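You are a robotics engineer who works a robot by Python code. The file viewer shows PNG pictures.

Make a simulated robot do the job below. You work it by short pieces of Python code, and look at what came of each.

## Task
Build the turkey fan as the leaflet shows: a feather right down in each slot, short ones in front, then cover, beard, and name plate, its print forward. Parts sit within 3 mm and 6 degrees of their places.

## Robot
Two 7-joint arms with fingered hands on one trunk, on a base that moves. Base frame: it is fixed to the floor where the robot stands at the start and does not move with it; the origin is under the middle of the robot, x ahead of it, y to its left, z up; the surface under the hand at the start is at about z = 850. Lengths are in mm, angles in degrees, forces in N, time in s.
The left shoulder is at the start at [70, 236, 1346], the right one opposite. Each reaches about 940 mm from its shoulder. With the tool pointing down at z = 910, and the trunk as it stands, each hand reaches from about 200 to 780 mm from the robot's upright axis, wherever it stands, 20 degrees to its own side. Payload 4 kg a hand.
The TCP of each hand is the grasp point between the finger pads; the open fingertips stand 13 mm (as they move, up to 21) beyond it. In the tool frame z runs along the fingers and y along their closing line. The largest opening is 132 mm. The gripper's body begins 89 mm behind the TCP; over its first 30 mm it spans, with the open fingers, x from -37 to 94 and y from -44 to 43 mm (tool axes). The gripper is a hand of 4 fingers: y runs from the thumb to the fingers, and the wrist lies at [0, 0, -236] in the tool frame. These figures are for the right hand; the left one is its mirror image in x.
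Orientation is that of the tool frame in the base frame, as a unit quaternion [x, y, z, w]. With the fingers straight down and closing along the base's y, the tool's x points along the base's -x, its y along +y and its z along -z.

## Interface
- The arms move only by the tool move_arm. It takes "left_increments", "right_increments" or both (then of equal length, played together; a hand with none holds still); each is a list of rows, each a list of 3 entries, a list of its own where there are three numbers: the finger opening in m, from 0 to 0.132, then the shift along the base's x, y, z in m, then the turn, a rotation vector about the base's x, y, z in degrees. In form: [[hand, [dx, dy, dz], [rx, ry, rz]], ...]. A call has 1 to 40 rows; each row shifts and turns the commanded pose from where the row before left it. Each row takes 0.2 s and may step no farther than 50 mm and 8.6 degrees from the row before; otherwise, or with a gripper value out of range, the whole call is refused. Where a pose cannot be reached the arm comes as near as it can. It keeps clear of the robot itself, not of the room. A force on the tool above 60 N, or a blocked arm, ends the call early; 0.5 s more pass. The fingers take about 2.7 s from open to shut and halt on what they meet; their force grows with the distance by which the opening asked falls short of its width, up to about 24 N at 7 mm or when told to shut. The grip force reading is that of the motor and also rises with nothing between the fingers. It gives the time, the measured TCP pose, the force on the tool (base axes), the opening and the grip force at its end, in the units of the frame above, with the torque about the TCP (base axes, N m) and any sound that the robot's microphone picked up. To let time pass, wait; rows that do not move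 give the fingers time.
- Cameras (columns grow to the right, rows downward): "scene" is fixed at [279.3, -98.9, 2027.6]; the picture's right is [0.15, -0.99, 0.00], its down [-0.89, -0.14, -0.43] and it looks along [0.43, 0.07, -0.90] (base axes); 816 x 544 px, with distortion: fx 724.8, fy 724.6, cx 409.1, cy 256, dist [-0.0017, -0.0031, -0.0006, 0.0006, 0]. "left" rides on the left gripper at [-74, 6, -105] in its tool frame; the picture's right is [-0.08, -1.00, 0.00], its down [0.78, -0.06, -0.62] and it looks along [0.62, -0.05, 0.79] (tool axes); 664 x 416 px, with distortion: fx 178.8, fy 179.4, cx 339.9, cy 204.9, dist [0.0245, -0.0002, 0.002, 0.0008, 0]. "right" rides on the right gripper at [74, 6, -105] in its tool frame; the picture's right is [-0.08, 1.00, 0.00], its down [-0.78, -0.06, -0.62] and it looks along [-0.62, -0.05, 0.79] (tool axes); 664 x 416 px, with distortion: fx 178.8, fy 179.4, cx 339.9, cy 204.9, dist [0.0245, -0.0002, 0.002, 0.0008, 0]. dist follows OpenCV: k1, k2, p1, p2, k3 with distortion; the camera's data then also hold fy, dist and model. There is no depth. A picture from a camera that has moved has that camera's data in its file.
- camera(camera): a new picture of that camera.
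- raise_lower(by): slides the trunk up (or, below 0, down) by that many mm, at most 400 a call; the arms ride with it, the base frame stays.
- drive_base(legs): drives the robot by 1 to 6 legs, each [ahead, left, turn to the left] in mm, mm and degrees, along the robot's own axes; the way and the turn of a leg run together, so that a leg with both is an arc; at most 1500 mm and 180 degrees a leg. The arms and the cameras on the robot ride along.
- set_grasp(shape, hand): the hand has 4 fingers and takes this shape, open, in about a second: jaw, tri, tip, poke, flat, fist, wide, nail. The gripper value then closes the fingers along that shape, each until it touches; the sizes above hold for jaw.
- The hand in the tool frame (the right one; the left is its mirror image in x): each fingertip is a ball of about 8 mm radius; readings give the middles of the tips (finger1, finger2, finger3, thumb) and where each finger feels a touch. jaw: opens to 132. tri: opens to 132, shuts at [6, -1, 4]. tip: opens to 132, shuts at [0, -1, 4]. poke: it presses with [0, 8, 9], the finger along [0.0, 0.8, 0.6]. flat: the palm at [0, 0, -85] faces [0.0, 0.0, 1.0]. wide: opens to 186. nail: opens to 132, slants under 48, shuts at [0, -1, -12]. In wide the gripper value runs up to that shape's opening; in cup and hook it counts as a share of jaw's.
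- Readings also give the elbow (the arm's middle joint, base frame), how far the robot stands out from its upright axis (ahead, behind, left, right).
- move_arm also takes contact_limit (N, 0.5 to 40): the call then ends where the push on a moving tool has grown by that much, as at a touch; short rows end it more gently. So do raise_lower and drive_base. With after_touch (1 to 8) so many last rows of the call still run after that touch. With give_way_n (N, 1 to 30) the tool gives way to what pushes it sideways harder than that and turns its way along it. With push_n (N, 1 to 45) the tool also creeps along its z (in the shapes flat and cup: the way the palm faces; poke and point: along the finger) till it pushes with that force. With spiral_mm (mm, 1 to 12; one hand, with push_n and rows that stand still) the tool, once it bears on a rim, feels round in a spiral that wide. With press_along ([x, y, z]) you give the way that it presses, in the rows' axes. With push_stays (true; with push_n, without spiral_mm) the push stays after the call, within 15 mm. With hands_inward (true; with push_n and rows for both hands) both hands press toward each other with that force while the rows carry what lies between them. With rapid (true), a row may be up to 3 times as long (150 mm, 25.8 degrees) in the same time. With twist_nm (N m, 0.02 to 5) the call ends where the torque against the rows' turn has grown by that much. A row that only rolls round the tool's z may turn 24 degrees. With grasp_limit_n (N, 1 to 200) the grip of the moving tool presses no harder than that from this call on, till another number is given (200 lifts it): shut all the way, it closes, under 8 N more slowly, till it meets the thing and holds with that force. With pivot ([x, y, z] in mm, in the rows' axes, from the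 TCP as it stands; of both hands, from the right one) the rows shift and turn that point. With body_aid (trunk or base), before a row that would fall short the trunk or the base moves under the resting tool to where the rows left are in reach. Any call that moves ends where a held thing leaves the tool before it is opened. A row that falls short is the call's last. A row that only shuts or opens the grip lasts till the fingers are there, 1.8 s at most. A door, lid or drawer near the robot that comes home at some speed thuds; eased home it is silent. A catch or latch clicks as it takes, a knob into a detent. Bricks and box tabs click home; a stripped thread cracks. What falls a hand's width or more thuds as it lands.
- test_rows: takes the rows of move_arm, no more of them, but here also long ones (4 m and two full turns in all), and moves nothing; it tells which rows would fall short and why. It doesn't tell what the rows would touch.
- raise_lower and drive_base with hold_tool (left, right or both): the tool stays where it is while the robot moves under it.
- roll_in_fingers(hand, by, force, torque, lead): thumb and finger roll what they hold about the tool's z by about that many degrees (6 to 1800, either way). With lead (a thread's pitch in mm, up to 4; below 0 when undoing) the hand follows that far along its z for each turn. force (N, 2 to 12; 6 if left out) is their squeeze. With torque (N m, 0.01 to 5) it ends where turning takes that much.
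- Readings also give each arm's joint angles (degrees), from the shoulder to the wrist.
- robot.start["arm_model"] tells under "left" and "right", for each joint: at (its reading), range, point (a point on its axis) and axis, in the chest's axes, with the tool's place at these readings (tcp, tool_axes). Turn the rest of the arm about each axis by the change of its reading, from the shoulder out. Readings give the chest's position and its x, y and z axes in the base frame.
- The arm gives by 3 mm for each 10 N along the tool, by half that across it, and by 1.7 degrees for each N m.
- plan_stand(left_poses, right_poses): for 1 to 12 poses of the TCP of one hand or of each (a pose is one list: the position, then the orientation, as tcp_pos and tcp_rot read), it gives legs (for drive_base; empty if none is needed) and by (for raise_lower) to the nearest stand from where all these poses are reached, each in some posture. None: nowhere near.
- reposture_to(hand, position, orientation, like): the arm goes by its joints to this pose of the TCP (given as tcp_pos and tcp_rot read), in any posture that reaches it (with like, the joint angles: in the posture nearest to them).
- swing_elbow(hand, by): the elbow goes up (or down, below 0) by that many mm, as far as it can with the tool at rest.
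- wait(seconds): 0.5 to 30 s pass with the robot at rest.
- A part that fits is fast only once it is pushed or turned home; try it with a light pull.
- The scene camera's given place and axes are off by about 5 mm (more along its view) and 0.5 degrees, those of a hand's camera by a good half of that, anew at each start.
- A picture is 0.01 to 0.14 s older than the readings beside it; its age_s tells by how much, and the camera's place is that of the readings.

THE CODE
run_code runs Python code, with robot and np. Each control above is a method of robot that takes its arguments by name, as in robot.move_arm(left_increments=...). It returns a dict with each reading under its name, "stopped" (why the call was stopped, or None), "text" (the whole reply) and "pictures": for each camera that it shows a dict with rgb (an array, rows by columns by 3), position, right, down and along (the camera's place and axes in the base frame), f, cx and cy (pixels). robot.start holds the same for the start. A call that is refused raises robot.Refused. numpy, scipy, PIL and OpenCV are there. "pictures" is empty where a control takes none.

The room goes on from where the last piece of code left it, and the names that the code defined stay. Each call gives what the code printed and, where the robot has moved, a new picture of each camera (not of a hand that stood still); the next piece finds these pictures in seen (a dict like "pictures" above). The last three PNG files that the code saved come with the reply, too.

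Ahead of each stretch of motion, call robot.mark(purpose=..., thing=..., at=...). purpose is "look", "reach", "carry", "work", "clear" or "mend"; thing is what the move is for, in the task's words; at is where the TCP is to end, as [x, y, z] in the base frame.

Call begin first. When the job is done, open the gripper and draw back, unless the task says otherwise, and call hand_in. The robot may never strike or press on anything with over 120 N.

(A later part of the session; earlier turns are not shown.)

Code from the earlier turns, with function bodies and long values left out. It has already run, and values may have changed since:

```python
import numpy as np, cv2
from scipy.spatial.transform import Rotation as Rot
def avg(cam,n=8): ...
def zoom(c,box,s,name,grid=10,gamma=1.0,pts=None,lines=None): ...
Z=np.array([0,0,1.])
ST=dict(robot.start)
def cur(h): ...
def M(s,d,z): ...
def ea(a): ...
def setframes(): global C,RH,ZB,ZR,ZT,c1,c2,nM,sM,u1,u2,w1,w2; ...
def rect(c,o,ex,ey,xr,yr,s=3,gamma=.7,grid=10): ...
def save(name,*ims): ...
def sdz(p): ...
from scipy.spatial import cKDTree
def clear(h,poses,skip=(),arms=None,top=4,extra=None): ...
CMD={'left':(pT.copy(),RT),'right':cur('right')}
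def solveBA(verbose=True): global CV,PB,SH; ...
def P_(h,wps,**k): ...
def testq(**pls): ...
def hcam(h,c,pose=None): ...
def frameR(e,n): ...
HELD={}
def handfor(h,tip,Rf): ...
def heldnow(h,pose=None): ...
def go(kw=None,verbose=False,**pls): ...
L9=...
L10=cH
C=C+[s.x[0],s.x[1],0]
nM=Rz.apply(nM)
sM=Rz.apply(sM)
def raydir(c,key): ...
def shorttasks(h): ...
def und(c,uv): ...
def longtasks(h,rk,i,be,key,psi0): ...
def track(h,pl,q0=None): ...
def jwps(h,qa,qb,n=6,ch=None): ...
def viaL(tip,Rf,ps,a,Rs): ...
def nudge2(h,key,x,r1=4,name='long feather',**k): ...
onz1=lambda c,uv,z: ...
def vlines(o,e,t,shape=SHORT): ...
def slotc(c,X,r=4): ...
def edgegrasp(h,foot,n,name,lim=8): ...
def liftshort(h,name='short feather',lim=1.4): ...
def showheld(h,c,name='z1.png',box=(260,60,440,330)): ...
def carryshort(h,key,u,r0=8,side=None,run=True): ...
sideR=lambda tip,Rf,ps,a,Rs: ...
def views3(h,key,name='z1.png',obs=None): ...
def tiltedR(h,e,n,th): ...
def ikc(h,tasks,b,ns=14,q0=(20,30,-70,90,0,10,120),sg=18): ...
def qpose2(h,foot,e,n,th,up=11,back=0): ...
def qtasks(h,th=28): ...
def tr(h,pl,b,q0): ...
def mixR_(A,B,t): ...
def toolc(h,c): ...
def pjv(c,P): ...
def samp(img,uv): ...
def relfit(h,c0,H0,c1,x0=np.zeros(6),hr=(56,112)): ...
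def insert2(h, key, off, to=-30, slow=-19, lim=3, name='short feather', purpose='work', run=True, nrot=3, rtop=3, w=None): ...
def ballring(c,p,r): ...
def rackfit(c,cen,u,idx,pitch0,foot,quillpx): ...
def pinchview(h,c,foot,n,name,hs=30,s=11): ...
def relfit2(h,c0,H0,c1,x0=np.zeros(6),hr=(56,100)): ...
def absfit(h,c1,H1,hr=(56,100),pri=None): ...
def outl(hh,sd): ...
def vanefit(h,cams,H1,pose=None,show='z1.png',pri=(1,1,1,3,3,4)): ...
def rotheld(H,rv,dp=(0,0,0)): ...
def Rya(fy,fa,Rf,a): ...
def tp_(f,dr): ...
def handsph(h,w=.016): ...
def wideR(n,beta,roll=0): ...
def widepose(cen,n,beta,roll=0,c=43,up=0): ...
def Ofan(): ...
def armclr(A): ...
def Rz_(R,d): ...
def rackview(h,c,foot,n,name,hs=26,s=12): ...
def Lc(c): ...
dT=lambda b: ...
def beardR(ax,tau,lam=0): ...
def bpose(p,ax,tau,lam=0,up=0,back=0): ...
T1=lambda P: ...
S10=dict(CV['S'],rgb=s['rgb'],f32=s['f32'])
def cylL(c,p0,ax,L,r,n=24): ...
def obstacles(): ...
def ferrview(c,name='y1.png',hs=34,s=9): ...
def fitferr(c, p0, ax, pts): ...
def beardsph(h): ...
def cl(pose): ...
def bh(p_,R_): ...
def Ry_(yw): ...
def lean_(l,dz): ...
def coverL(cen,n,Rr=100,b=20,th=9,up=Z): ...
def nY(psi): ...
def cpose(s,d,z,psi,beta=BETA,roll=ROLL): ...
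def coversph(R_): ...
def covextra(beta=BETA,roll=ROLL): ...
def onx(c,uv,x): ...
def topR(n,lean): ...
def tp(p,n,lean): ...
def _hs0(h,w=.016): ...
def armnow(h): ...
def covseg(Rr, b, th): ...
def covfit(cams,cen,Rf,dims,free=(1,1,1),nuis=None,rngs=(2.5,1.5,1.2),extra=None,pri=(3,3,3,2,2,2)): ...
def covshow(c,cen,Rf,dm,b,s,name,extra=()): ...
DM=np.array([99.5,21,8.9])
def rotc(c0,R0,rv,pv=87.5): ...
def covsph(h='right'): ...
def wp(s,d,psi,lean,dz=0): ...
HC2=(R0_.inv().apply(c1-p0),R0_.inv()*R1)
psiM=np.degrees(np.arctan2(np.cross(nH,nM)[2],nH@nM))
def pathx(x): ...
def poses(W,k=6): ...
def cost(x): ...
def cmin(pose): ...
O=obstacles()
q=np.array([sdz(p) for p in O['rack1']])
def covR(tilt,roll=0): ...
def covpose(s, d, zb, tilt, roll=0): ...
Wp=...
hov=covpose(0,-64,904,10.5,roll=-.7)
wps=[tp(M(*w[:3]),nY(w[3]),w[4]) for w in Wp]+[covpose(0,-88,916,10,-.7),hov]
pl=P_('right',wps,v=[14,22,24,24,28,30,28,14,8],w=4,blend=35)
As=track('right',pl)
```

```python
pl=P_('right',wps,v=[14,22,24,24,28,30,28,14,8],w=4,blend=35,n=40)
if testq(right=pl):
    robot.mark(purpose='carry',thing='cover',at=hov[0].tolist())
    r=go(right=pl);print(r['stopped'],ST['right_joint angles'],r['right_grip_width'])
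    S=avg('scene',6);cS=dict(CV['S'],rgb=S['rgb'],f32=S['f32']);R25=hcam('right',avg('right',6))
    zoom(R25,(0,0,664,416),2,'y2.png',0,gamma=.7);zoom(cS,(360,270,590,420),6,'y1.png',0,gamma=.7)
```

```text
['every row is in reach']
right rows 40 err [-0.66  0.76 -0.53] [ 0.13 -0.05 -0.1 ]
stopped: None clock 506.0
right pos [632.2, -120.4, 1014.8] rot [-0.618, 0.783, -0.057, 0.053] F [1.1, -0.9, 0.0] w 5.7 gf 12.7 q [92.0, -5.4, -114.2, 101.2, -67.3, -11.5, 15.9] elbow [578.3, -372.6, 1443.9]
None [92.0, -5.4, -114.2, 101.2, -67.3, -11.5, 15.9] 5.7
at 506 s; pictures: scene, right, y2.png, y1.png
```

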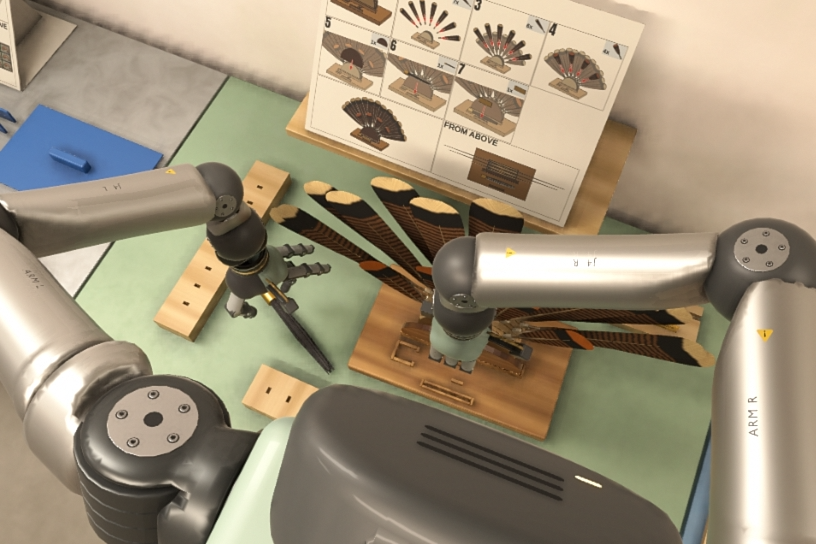

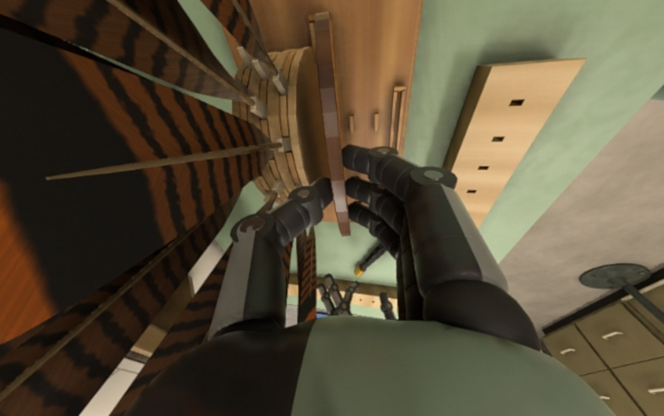

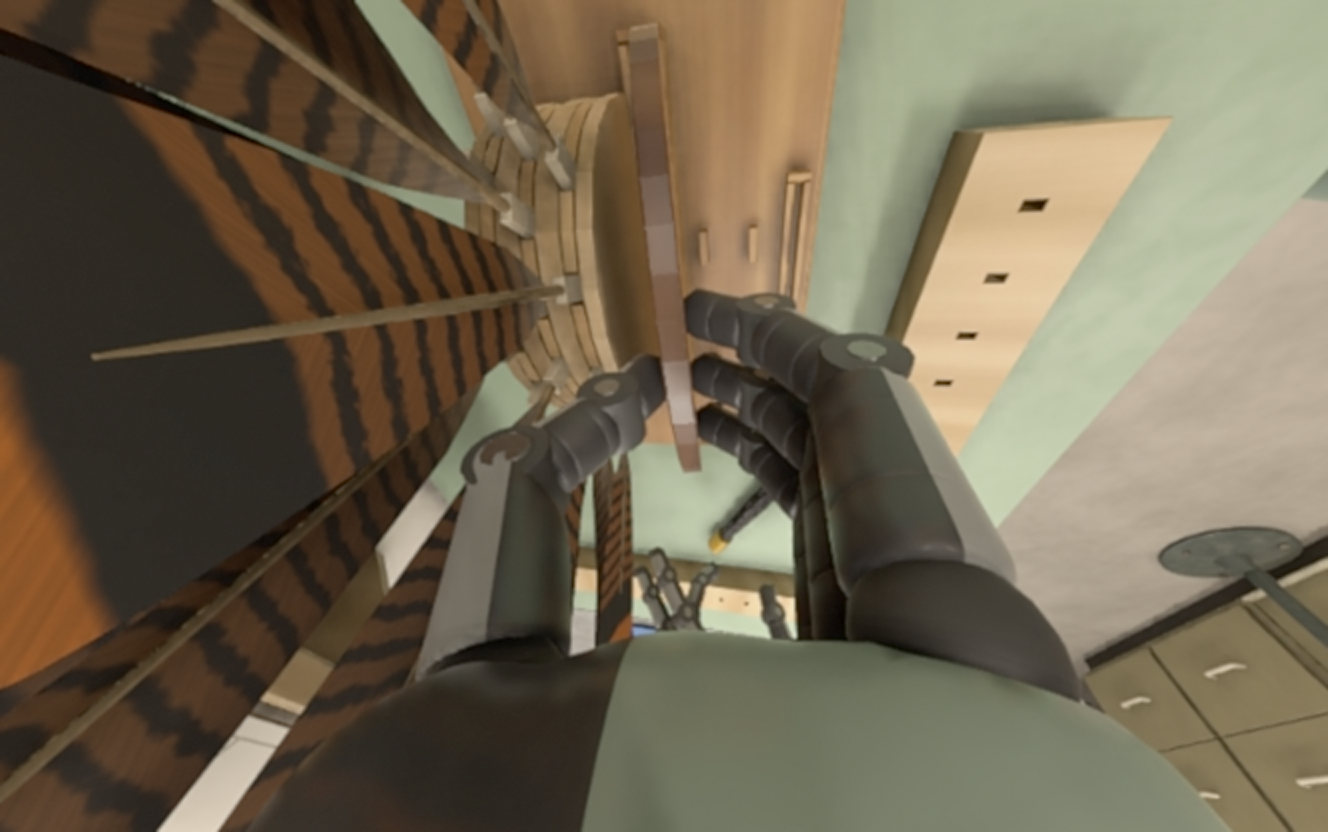

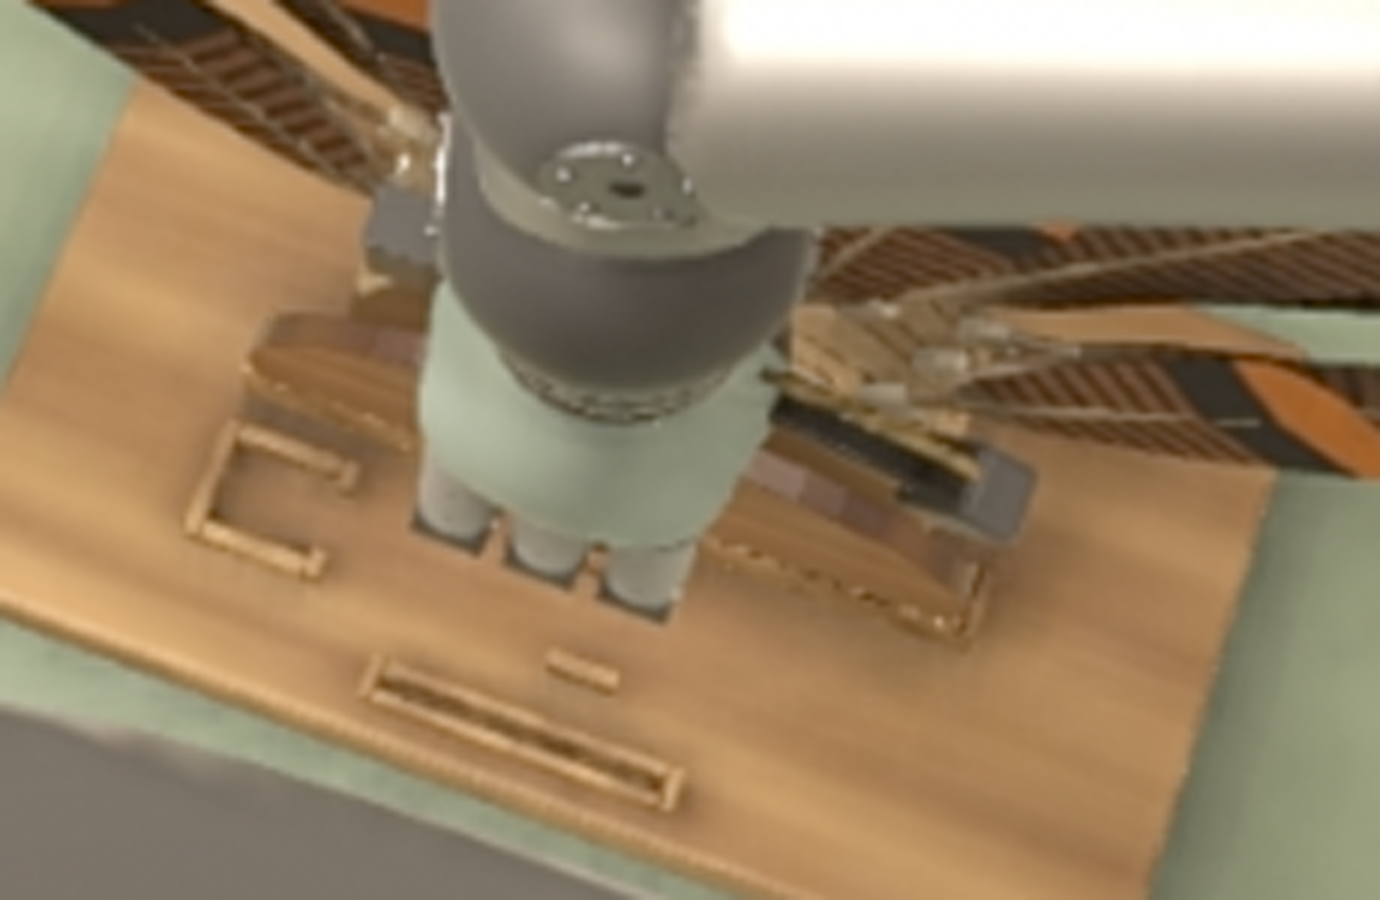

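```python
cen,Rf=heldnow('right');print(sdz(cen))
cvC,cvR,dm=covfit([cS,R25],cen,Rf,DM,free=(0,0,0),nuis=[1,0],rngs=(4,2.5,1.5,1.2))
MM=np.array([sM,nM,Z]);print((MM@cvR.as_matrix()).T.round(3),'bottom',sdz(cvC-cvR.apply([0,0,DM[1]])))
def rectL(s0,s1,d0,d1,z): return np.array([M(s0,d0,z),M(s1,d0,z),M(s1,d1,z),M(s0,d1,z),M(s0,d0,z)])
def densL(L,k=12): return np.vstack([np.linspace(a,b,k) for a,b in zip(L[:-1],L[1:])])
def mountL():
    L=[rectL(-101.5,101.5,-62,-50,889),rectL(-104.5,104.5,-65,-47,889),rectL(-41,41,-136.5,-131.5,883),rectL(-44,44,-139.5,-128.5,883),rectL(-169,169,-147,51,ZB)]
    L=[densL(x) for x in L];L.append(np.array([C+nM*-45+ea(a)*85.1 for a in range(-90,91,5)]));return L
a=covshow(R25,cvC,cvR,DM,(270,0,430,250),4,'t.png',extra=[pjv(R25,x) for x in mountL()])
b=covshow(cS,cvC,cvR,DM,(385,305,535,410),7,'t.png',extra=[pjv(cS,x) for x in mountL()])
save('y1.png',a[0],a[1]);save('y2.png',np.vstack(b))
```

```text
[  0.26 -67.83 924.65]
n [38, 30] centre [ -0.27 -67.97 925.09] rot n,t,e [0.39 0.01 0.48] dims [99.5 21.   8.9] sd [0.23 0.54 0.7  1.23 0.14 0.07 2.   2.   2.  ] rms 0.82 offs [[-1.5, 0.5, -0.2], [0.0, 0.0, 0.0]]
[[ 0.01  0.98  0.18]
 [ 1.   -0.01 -0.01]
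 [ 0.01 -0.18  0.98]] bottom [ -0.39 -64.15 904.44]
at 506 s; pictures: t.png, y1.png, y2.png
```

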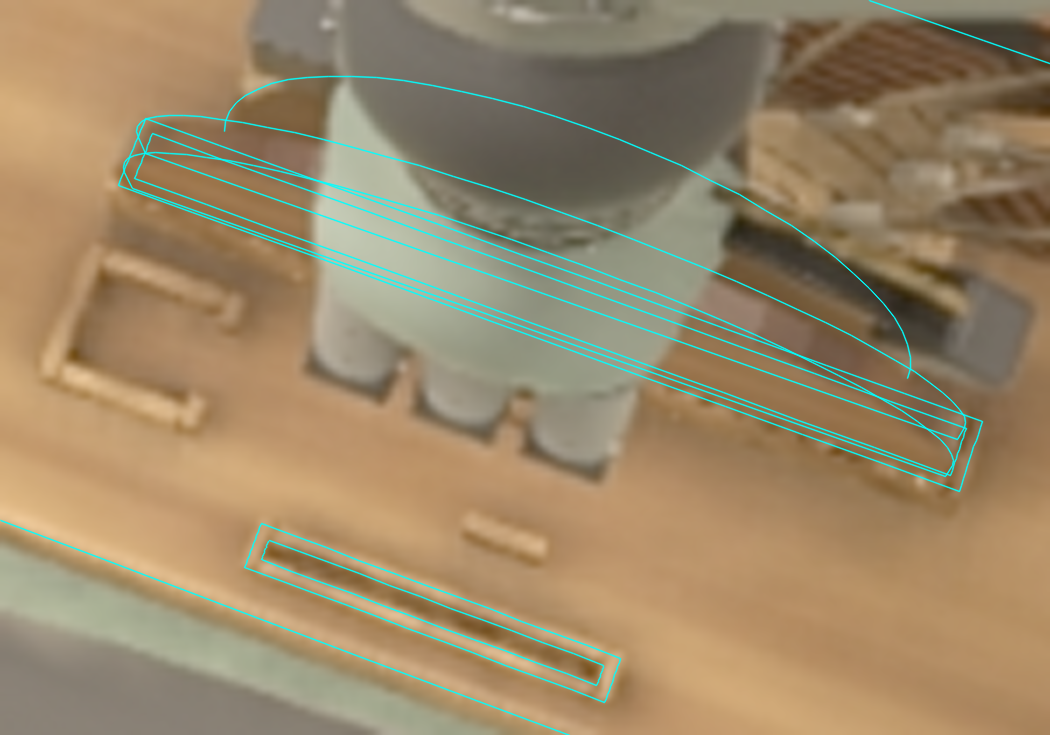

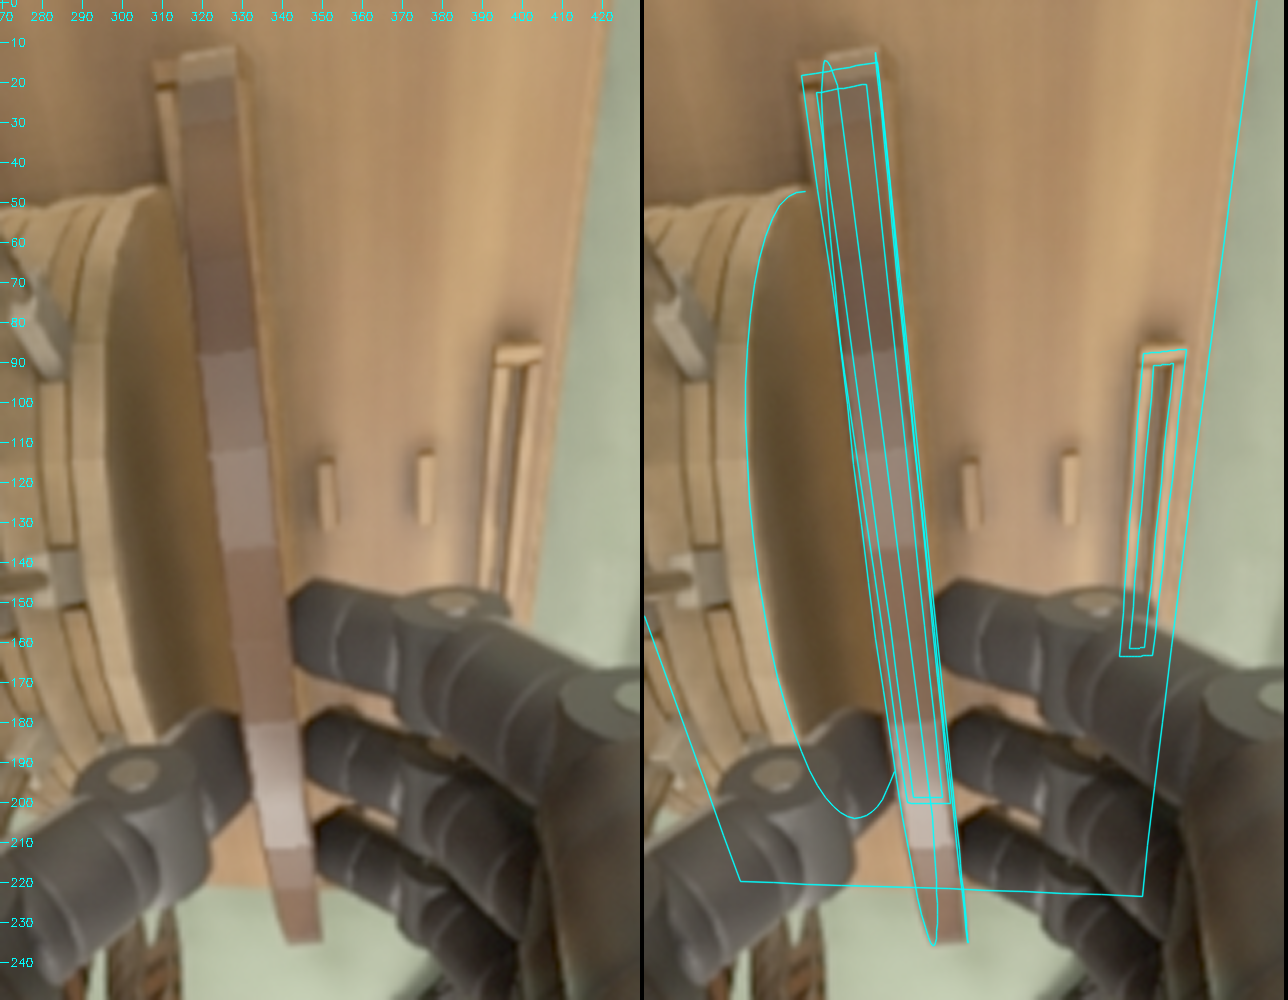

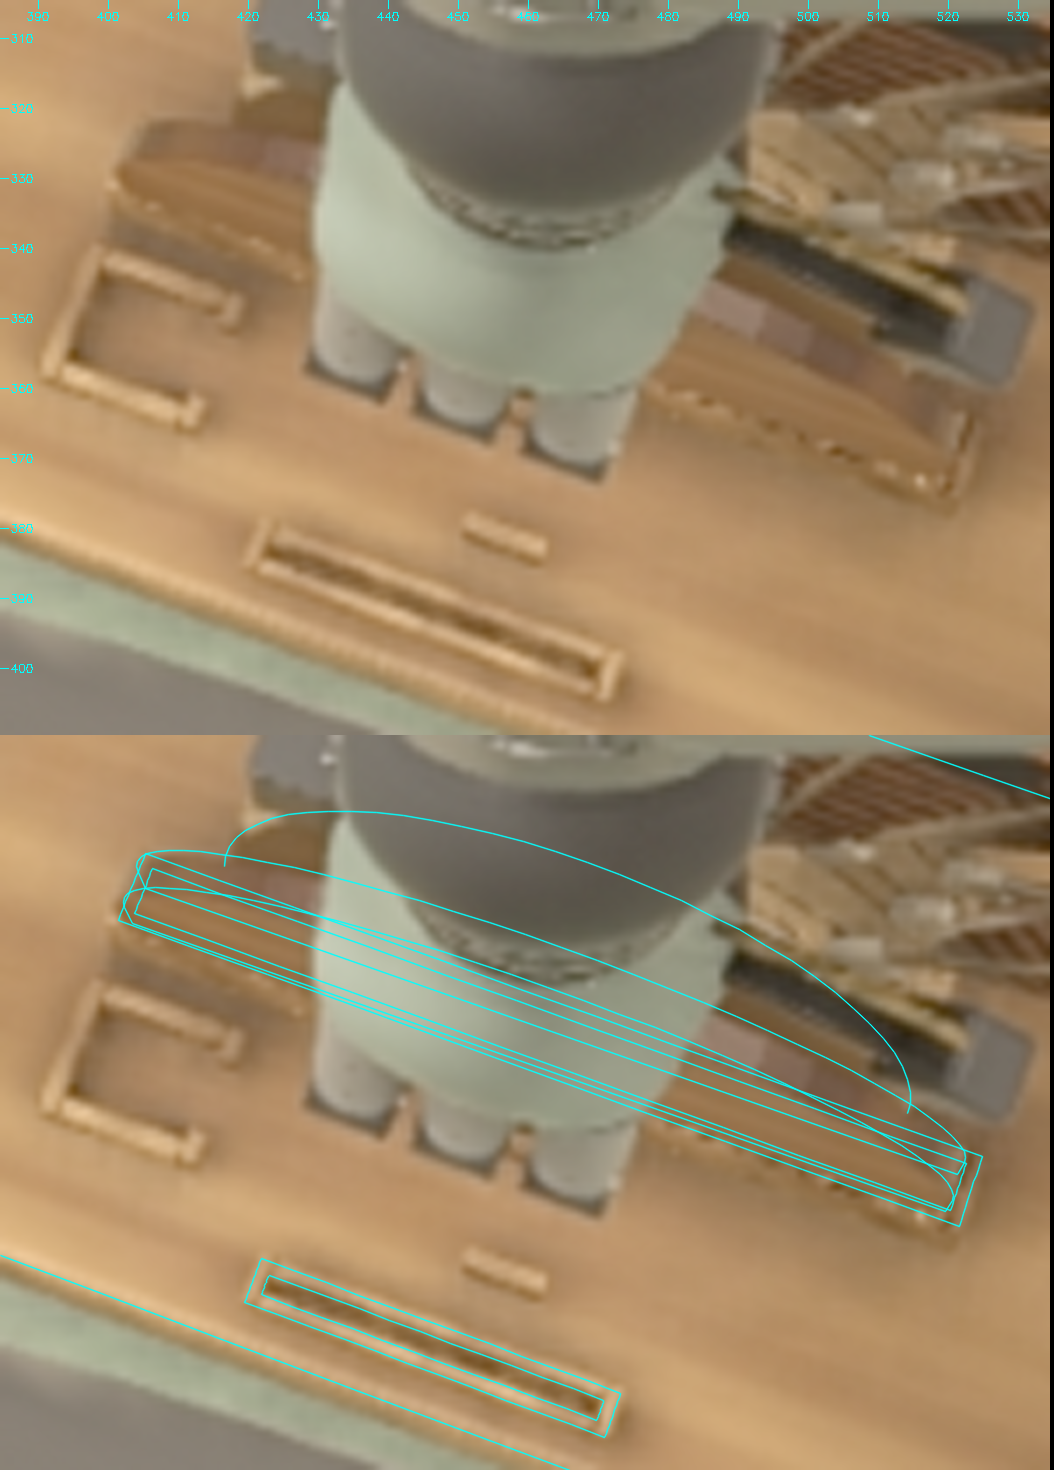

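```python
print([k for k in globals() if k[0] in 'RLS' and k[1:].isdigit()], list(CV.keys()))
for nm in ['L9','L10','R17','R18','R19','R20','R21','R22','R23','R25','S10']:
    c=globals().get(nm)
    if c is None: continue
    print(nm,sdz(c['position']).round(),pjv(c,np.array([M(0,-56,889),M(100,-56,889),M(-100,-56,889)])).round().tolist())
ims=[]
for c in (S10,R25,L9,L10):
    ims.append(rect(c,M(0,0,889),-sM,nM,(-125,125),(-150,-35),s=5,gamma=.7))
save('y1.png',np.vstack(ims[:2]));save('y2.png',np.vstack(ims[2:]))
```

```text
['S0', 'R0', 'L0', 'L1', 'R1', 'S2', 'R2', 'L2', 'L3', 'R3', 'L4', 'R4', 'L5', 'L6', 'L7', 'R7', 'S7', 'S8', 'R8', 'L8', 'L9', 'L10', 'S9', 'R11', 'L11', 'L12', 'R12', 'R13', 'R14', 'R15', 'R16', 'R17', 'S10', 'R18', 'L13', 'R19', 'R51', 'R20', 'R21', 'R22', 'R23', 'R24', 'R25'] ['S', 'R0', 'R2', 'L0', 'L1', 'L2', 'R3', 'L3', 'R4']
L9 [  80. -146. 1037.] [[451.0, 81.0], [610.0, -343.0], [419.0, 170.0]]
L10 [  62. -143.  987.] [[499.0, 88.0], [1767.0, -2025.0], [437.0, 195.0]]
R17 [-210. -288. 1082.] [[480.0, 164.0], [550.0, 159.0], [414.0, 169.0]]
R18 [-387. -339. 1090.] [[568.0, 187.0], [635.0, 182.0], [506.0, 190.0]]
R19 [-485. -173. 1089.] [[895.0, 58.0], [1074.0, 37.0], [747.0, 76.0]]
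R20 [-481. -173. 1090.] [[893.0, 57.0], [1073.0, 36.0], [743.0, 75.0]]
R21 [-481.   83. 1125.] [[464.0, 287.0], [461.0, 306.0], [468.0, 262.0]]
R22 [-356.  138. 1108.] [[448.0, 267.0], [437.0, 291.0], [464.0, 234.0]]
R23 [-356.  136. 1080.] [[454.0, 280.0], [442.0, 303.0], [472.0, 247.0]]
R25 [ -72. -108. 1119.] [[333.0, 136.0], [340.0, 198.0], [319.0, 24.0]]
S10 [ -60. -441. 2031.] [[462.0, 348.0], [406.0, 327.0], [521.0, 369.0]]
at 506 s; pictures: y1.png, y2.png
```

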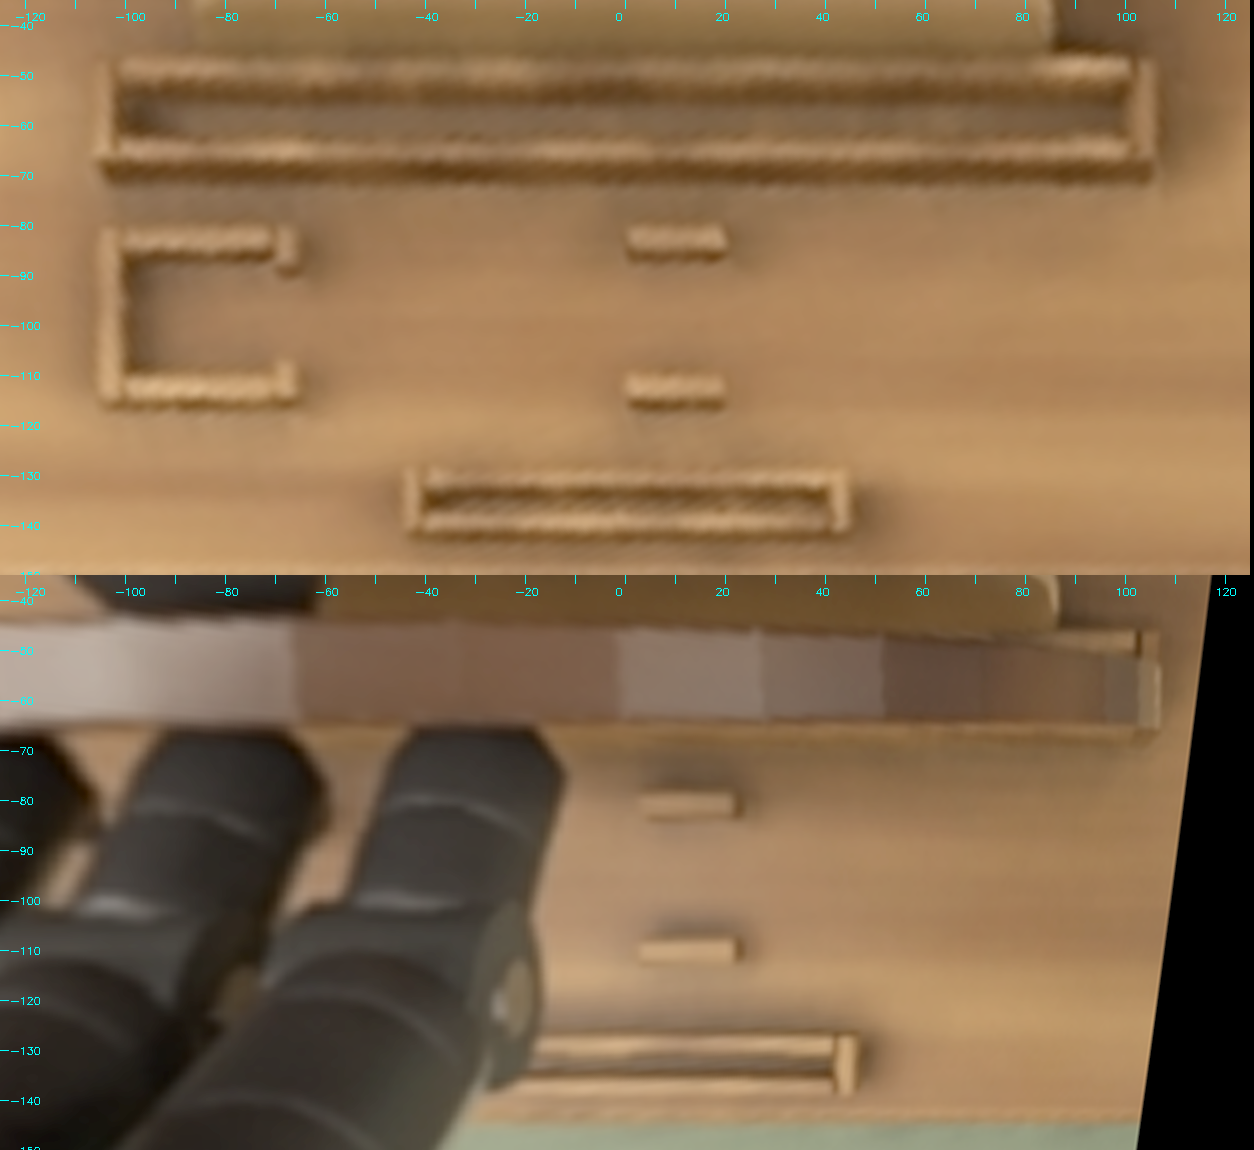

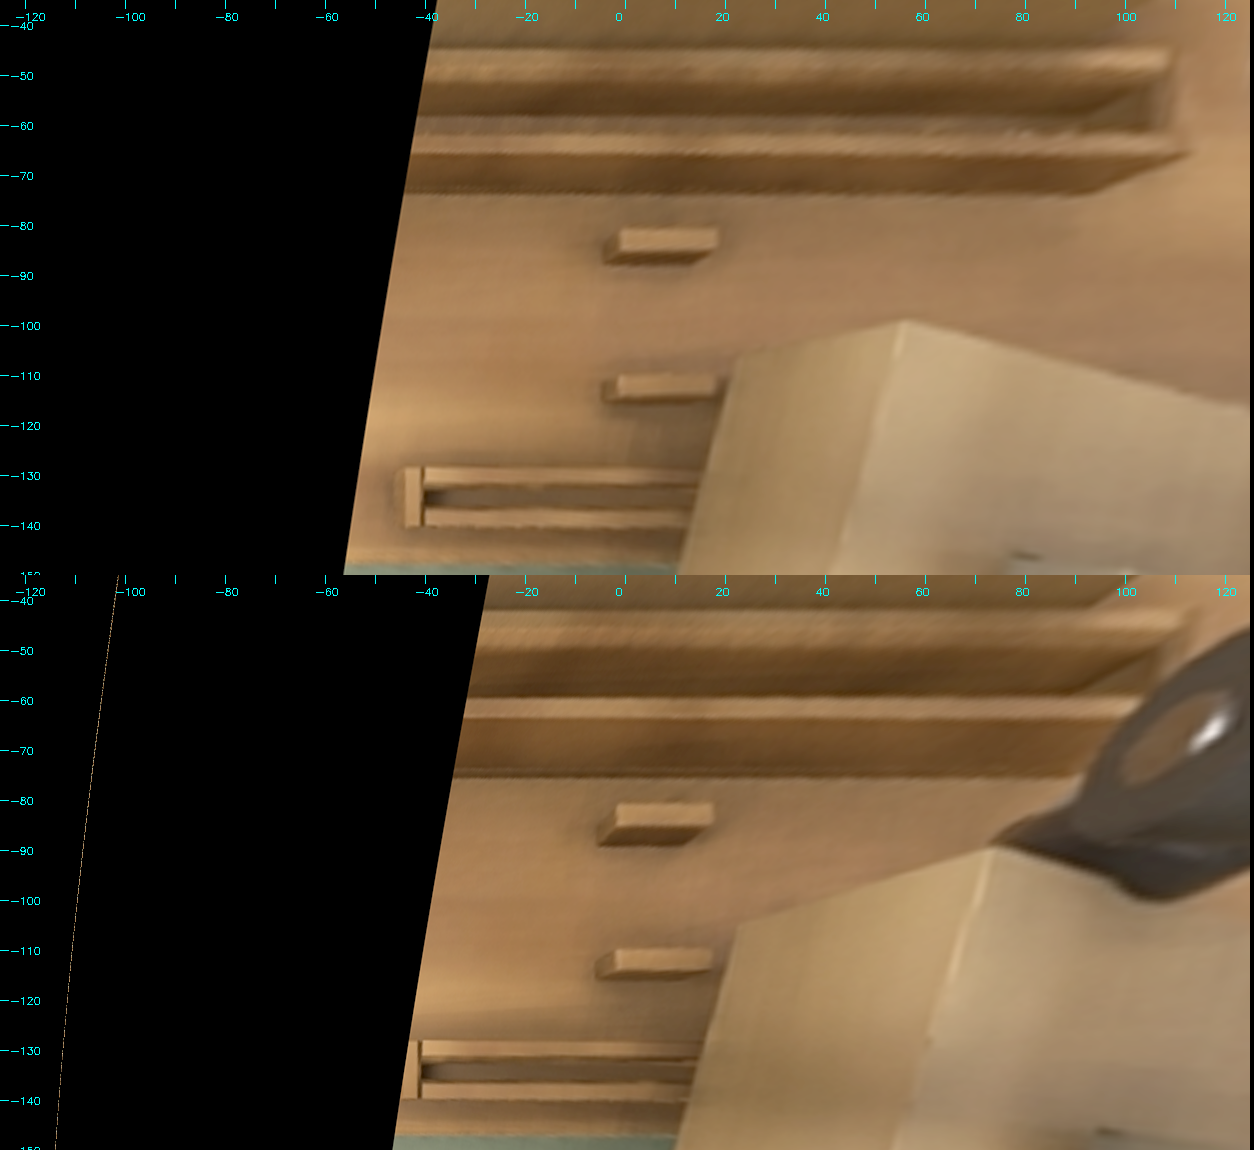

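```python
p0,R0_=CMD['right'];HC3=(R0_.inv().apply(cvC-p0),R0_.inv()*cvR);HELD['right']=HC3
print(np.degrees((HC3[1]*HC2[1].inv()).as_rotvec()),HC3[0]-HC2[0])
rl=-.2
wps=[covpose(0,-57.2,896,10.5,rl),covpose(0,-56.4,889.5,10.5,rl),covpose(0,-54.8,873,10.5,rl),covpose(0,-54.6,869.5,10.5,rl)]
for x in wps[:3]: print(MM@x[1].apply([0,0,1]));clear('right',[(*x,.010)],top=4)
pl=P_('right',wps,v=[4,2.5,2.5,1.5],w=2,blend=3,acc=2);print(len(pl))
robot.mark(purpose='carry',thing='cover',at=wps[2][0].tolist())
r=go(dict(contact_limit=4),right=pl);print(r['stopped'])
cen,Rf=heldnow('right',cur('right'));print('bottom',sdz(cen-Rf.apply([0,0,DM[1]])),'F in M',MM@np.array(r['right_wrist_force']))
S=avg('scene',6);cS=dict(CV['S'],rgb=S['rgb'],f32=S['f32']);R26=hcam('right',avg('right',6))
cen,Rf=heldnow('right')
a=covshow(R26,cen,Rf,DM,(270,0,430,250),4,'y1.png',extra=[pjv(R26,x) for x in mountL()]);save('y1.png',a[0],a[1])
zoom(cS,(385,305,535,410),7,'y2.png',0,gamma=.6)
```

```text
[-0.03 -0.38 -0.49] [ 0.53  0.06 -0.46]
[ 0.01  0.15 -0.99]
right clear [('f-0.5', 6.9, 0, 56), ('f0.5', 11.5, 0, 56), ('m-0.5', 12.6, 0, 56), ('m0.5', 15.1, 0, 56)]
[ 0.01  0.15 -0.99]
right clear [('f-0.5', 6.0, 0, 56), ('f0.5', 10.8, 0, 56), ('m-0.5', 11.6, 0, 56), ('m0.5', 14.1, 0, 56)]
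[ 0.01  0.15 -0.99]
right clear [('f-0.5', 5.4, 0, 56), ('hub', 7.8, 0, 46), ('m-0.5', 10.0, 0, 56), ('f0.5', 10.3, 0, 56)]
18
right rows 17 err [-2.81  0.16 19.11] [-0.17  0.17 -0.07]
stopped: stopped in row 9 (right hand): the force on the tool changed by as much as was asked; the commanded pose now lies on the row's line, as far along as the tool got clock 508.3
right pos [639.4, -122.8, 999.5] rot [-0.615, 0.785, -0.057, 0.051] F [-0.7, -2.7, 1.0] w 4.8 gf 12.2 q [90.4, -5.7, -115.5, 98.2, -66.1, -12.0, 13.9] elbow [579.0, -367.3, 1433.9]
stopped in row 9 (right hand): the force on the tool changed by as much as was asked; the commanded pose now lies on the row's line, as far along as the tool got
bottom [ -0.85 -57.64 888.56] F in M [-2.79 -0.12  1.  ]
at 508 s; pictures: scene, right, y1.png, y2.png
```

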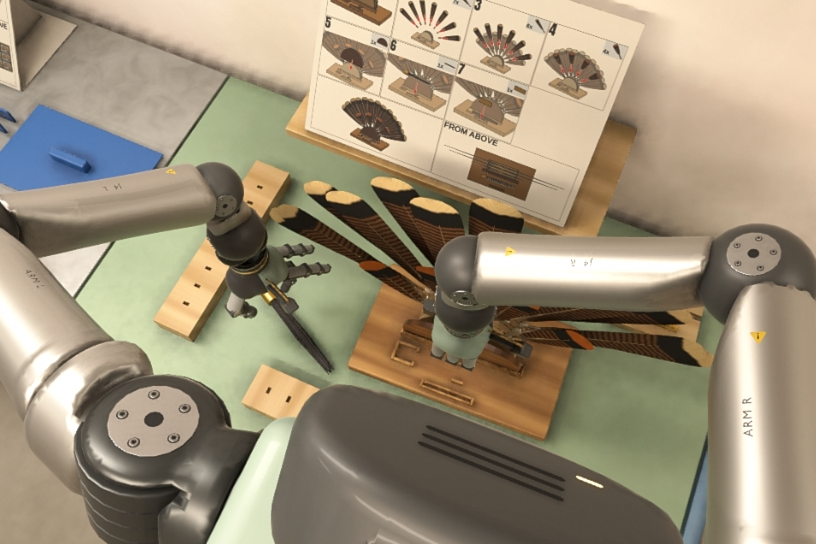

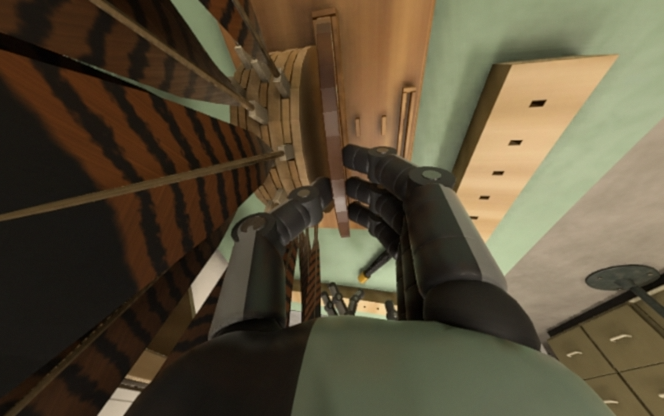

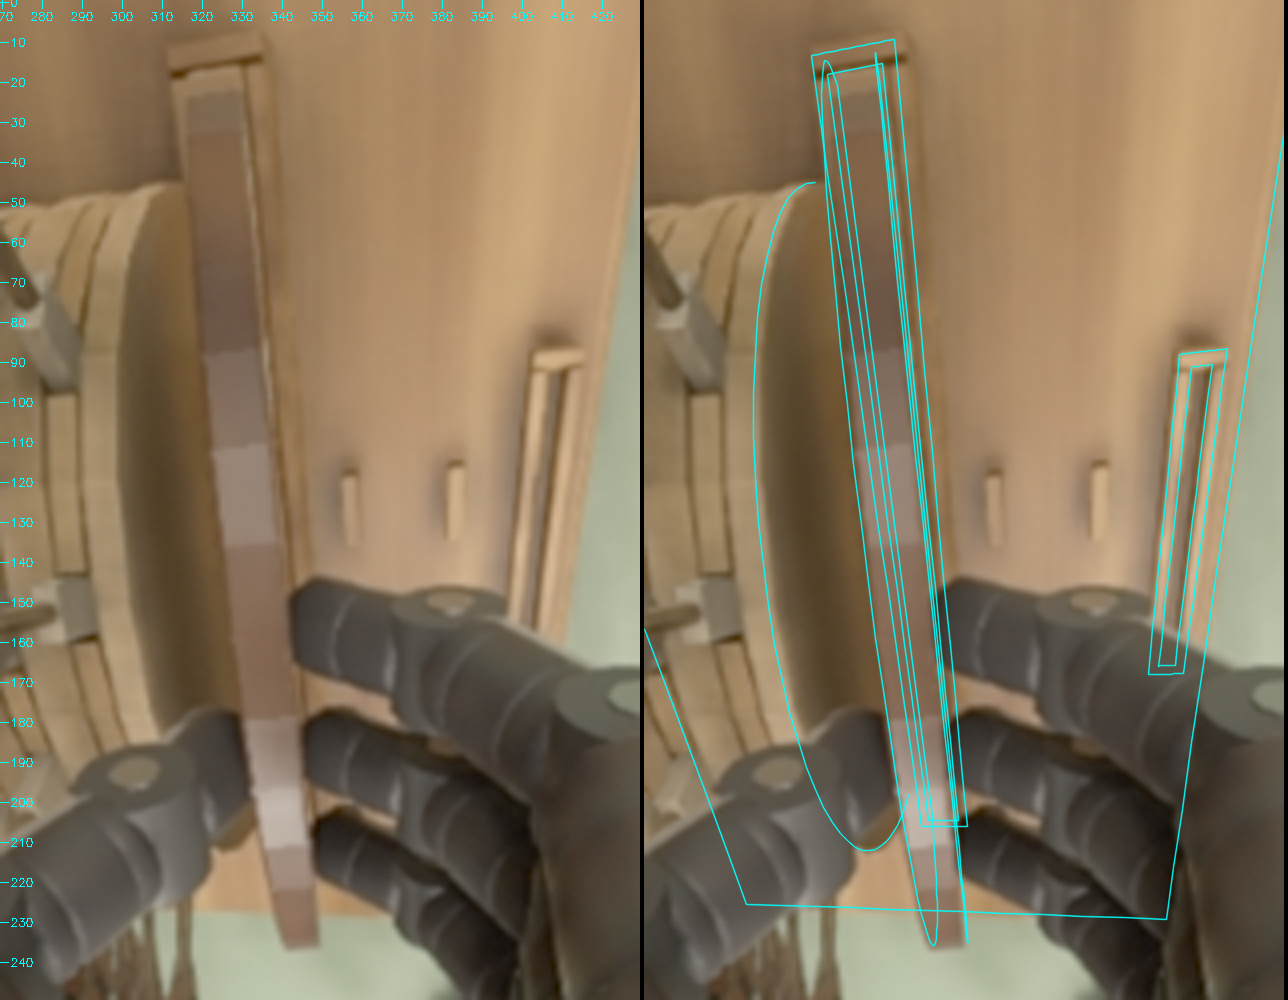

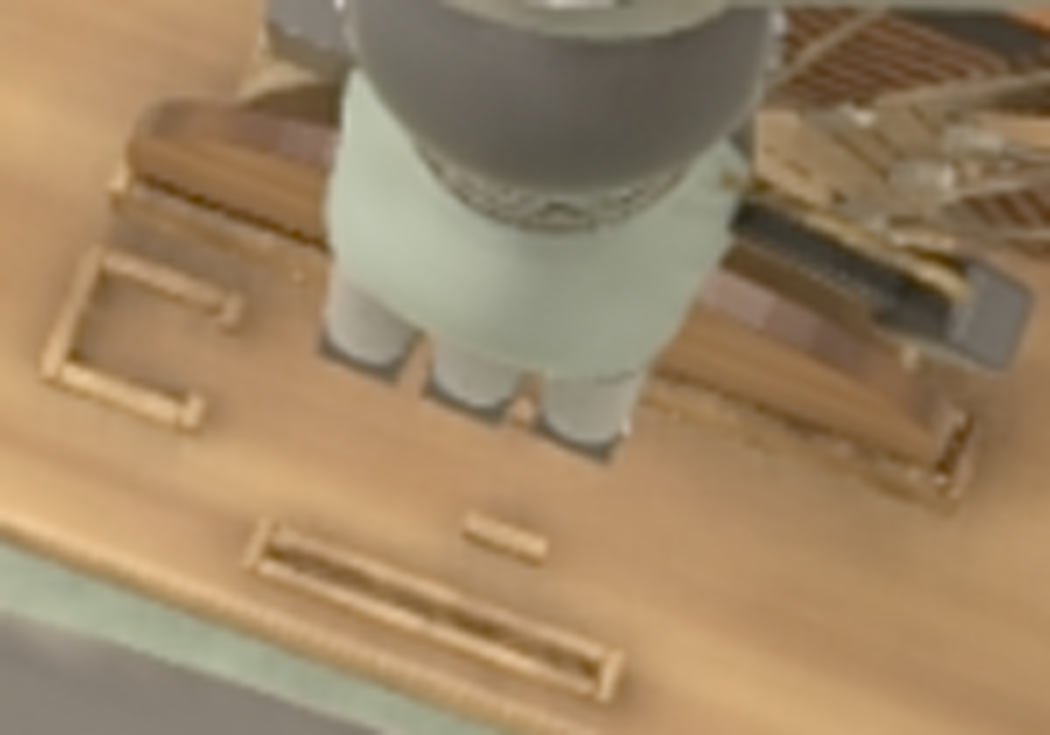

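```python
print(r['text'])
cen,Rf=heldnow('right')
cvC,cvR,dm=covfit([cS,R26],cen,Rf,DM,free=(0,0,0),nuis=[1,0],rngs=(5,3,2,1.2))
print((MM@cvR.as_matrix()).T.round(3),'bottom',sdz(cvC-cvR.apply([0,0,DM[1]])))
for y in(-1,1):
    for sd in(-1,1): print(y,sd,sdz(cvC+cvR.apply([sd*DM[2]/2,y*DM[0],-DM[1]])).round(1))
S26=avg('scene',16);cS=dict(CV['S'],rgb=S26['rgb'],f32=S26['f32'])
ims=[rect(c,M(0,0,889.5),-sM,nM,(-120,120),(-85,-30),s=6,gamma=.7) for c in(S10,cS,R26)]
save('y1.png',np.vstack(ims))
a=covshow(R26,cvC,cvR,DM,(300,0,360,70),10,'y2.png');b=covshow(R26,cvC,cvR,DM,(315,175,375,245),10,'y2.png');save('y2.png',np.vstack([a[0],b[0]]),np.vstack([a[1],b[1]]))
```

```text
clock: 508.3
left_tcp_pos: [681.8, 199.7, 927.5]
left_tcp_rot: [0.911, 0.413, -0.001, 0.001]
left_wrist_force: [0.4, 0.1, 0.9]
left_ft_torque: [-0.01, -0.02, -0.03]
left_grip_width: 48.8
left_gripper_force: 0.0
left_shape: tip
left_fingertips: [[-22.3, 102.5, -12.3], [-0.1, 31.5, 5.4], [23.1, 101.8, -12.1], [-0.3, -34.2, 4.6]]
left_joint angles: [63.3, 72.5, -97.1, 107.7, -60.6, -16.9, 93.3]
left_elbow: [527.7, 394.1, 1381.4]
right_tcp_pos: [639.4, -122.8, 999.5]
right_tcp_rot: [-0.615, 0.785, -0.057, 0.051]
right_wrist_force: [-0.7, -2.7, 1.0]
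right_ft_torque: [0.0, 0.03, 0.0]
right_grip_width: 4.8
right_gripper_force: 12.2
right_shape: jaw
right_fingertips: [[23.2, 8.0, 4.6], [-0.3, 9.0, 4.6], [-22.7, 10.1, 4.8], [0.2, -13.1, 3.5]]
right_touch: [[23.0, 2.0, 5.4], [-0.1, 3.1, 5.2], [-22.4, 4.2, 5.6], [-1.2, -5.6, 3.1]]
right_joint angles: [90.4, -5.7, -115.5, 98.2, -66.1, -12.0, 13.9]
right_elbow: [579.0, -367.3, 1433.9]
right joints allow a turn about the tool's z of: [160.0, -160.0]
trunk travel left (down, up): [-925.0, 15.0]
robot x, y, heading: [215.9, -106.5, -13.5]
stands out: [498.0, 288.0, 632.0, 296.0]
chest position: [221.2, -103.7, 1444.8]
chest axes: [[0.9733, -0.2296, -0.0032], [0.2296, 0.9733, -0.0019], [0.0035, 0.0011, 1.0]]
stops so far: 1
stopped in row 9 (right hand): the force on the tool changed by as much as was asked; the commanded pose now lies on the row's line, as far along as the tool got
n [37, 26] centre [ -0.12 -60.31 910.21] rot n,t,e [-0.18 -0.   -0.89] dims [99.5 21.   8.9] sd [0.24 0.66 0.73 1.6  0.15 0.08 2.   2.   2.  ] rms 0.73 offs [[-0.2, 0.5, 0.0], [0.0, 0.0, 0.0]]
[[-0.02  0.98  0.18]
 [ 1.    0.02 -0.  ]
 [ 0.01 -0.18  0.98]] bottom [ -0.26 -56.48 889.56]
-1 -1 [-99.7 -62.5 889.1]
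-1 1 [-99.8 -53.7 890.7]
1 -1 [ 99.3 -59.2 888.4]
1 1 [ 99.2 -50.5 890. ]
at 508 s; pictures: y1.png, y2.png
```

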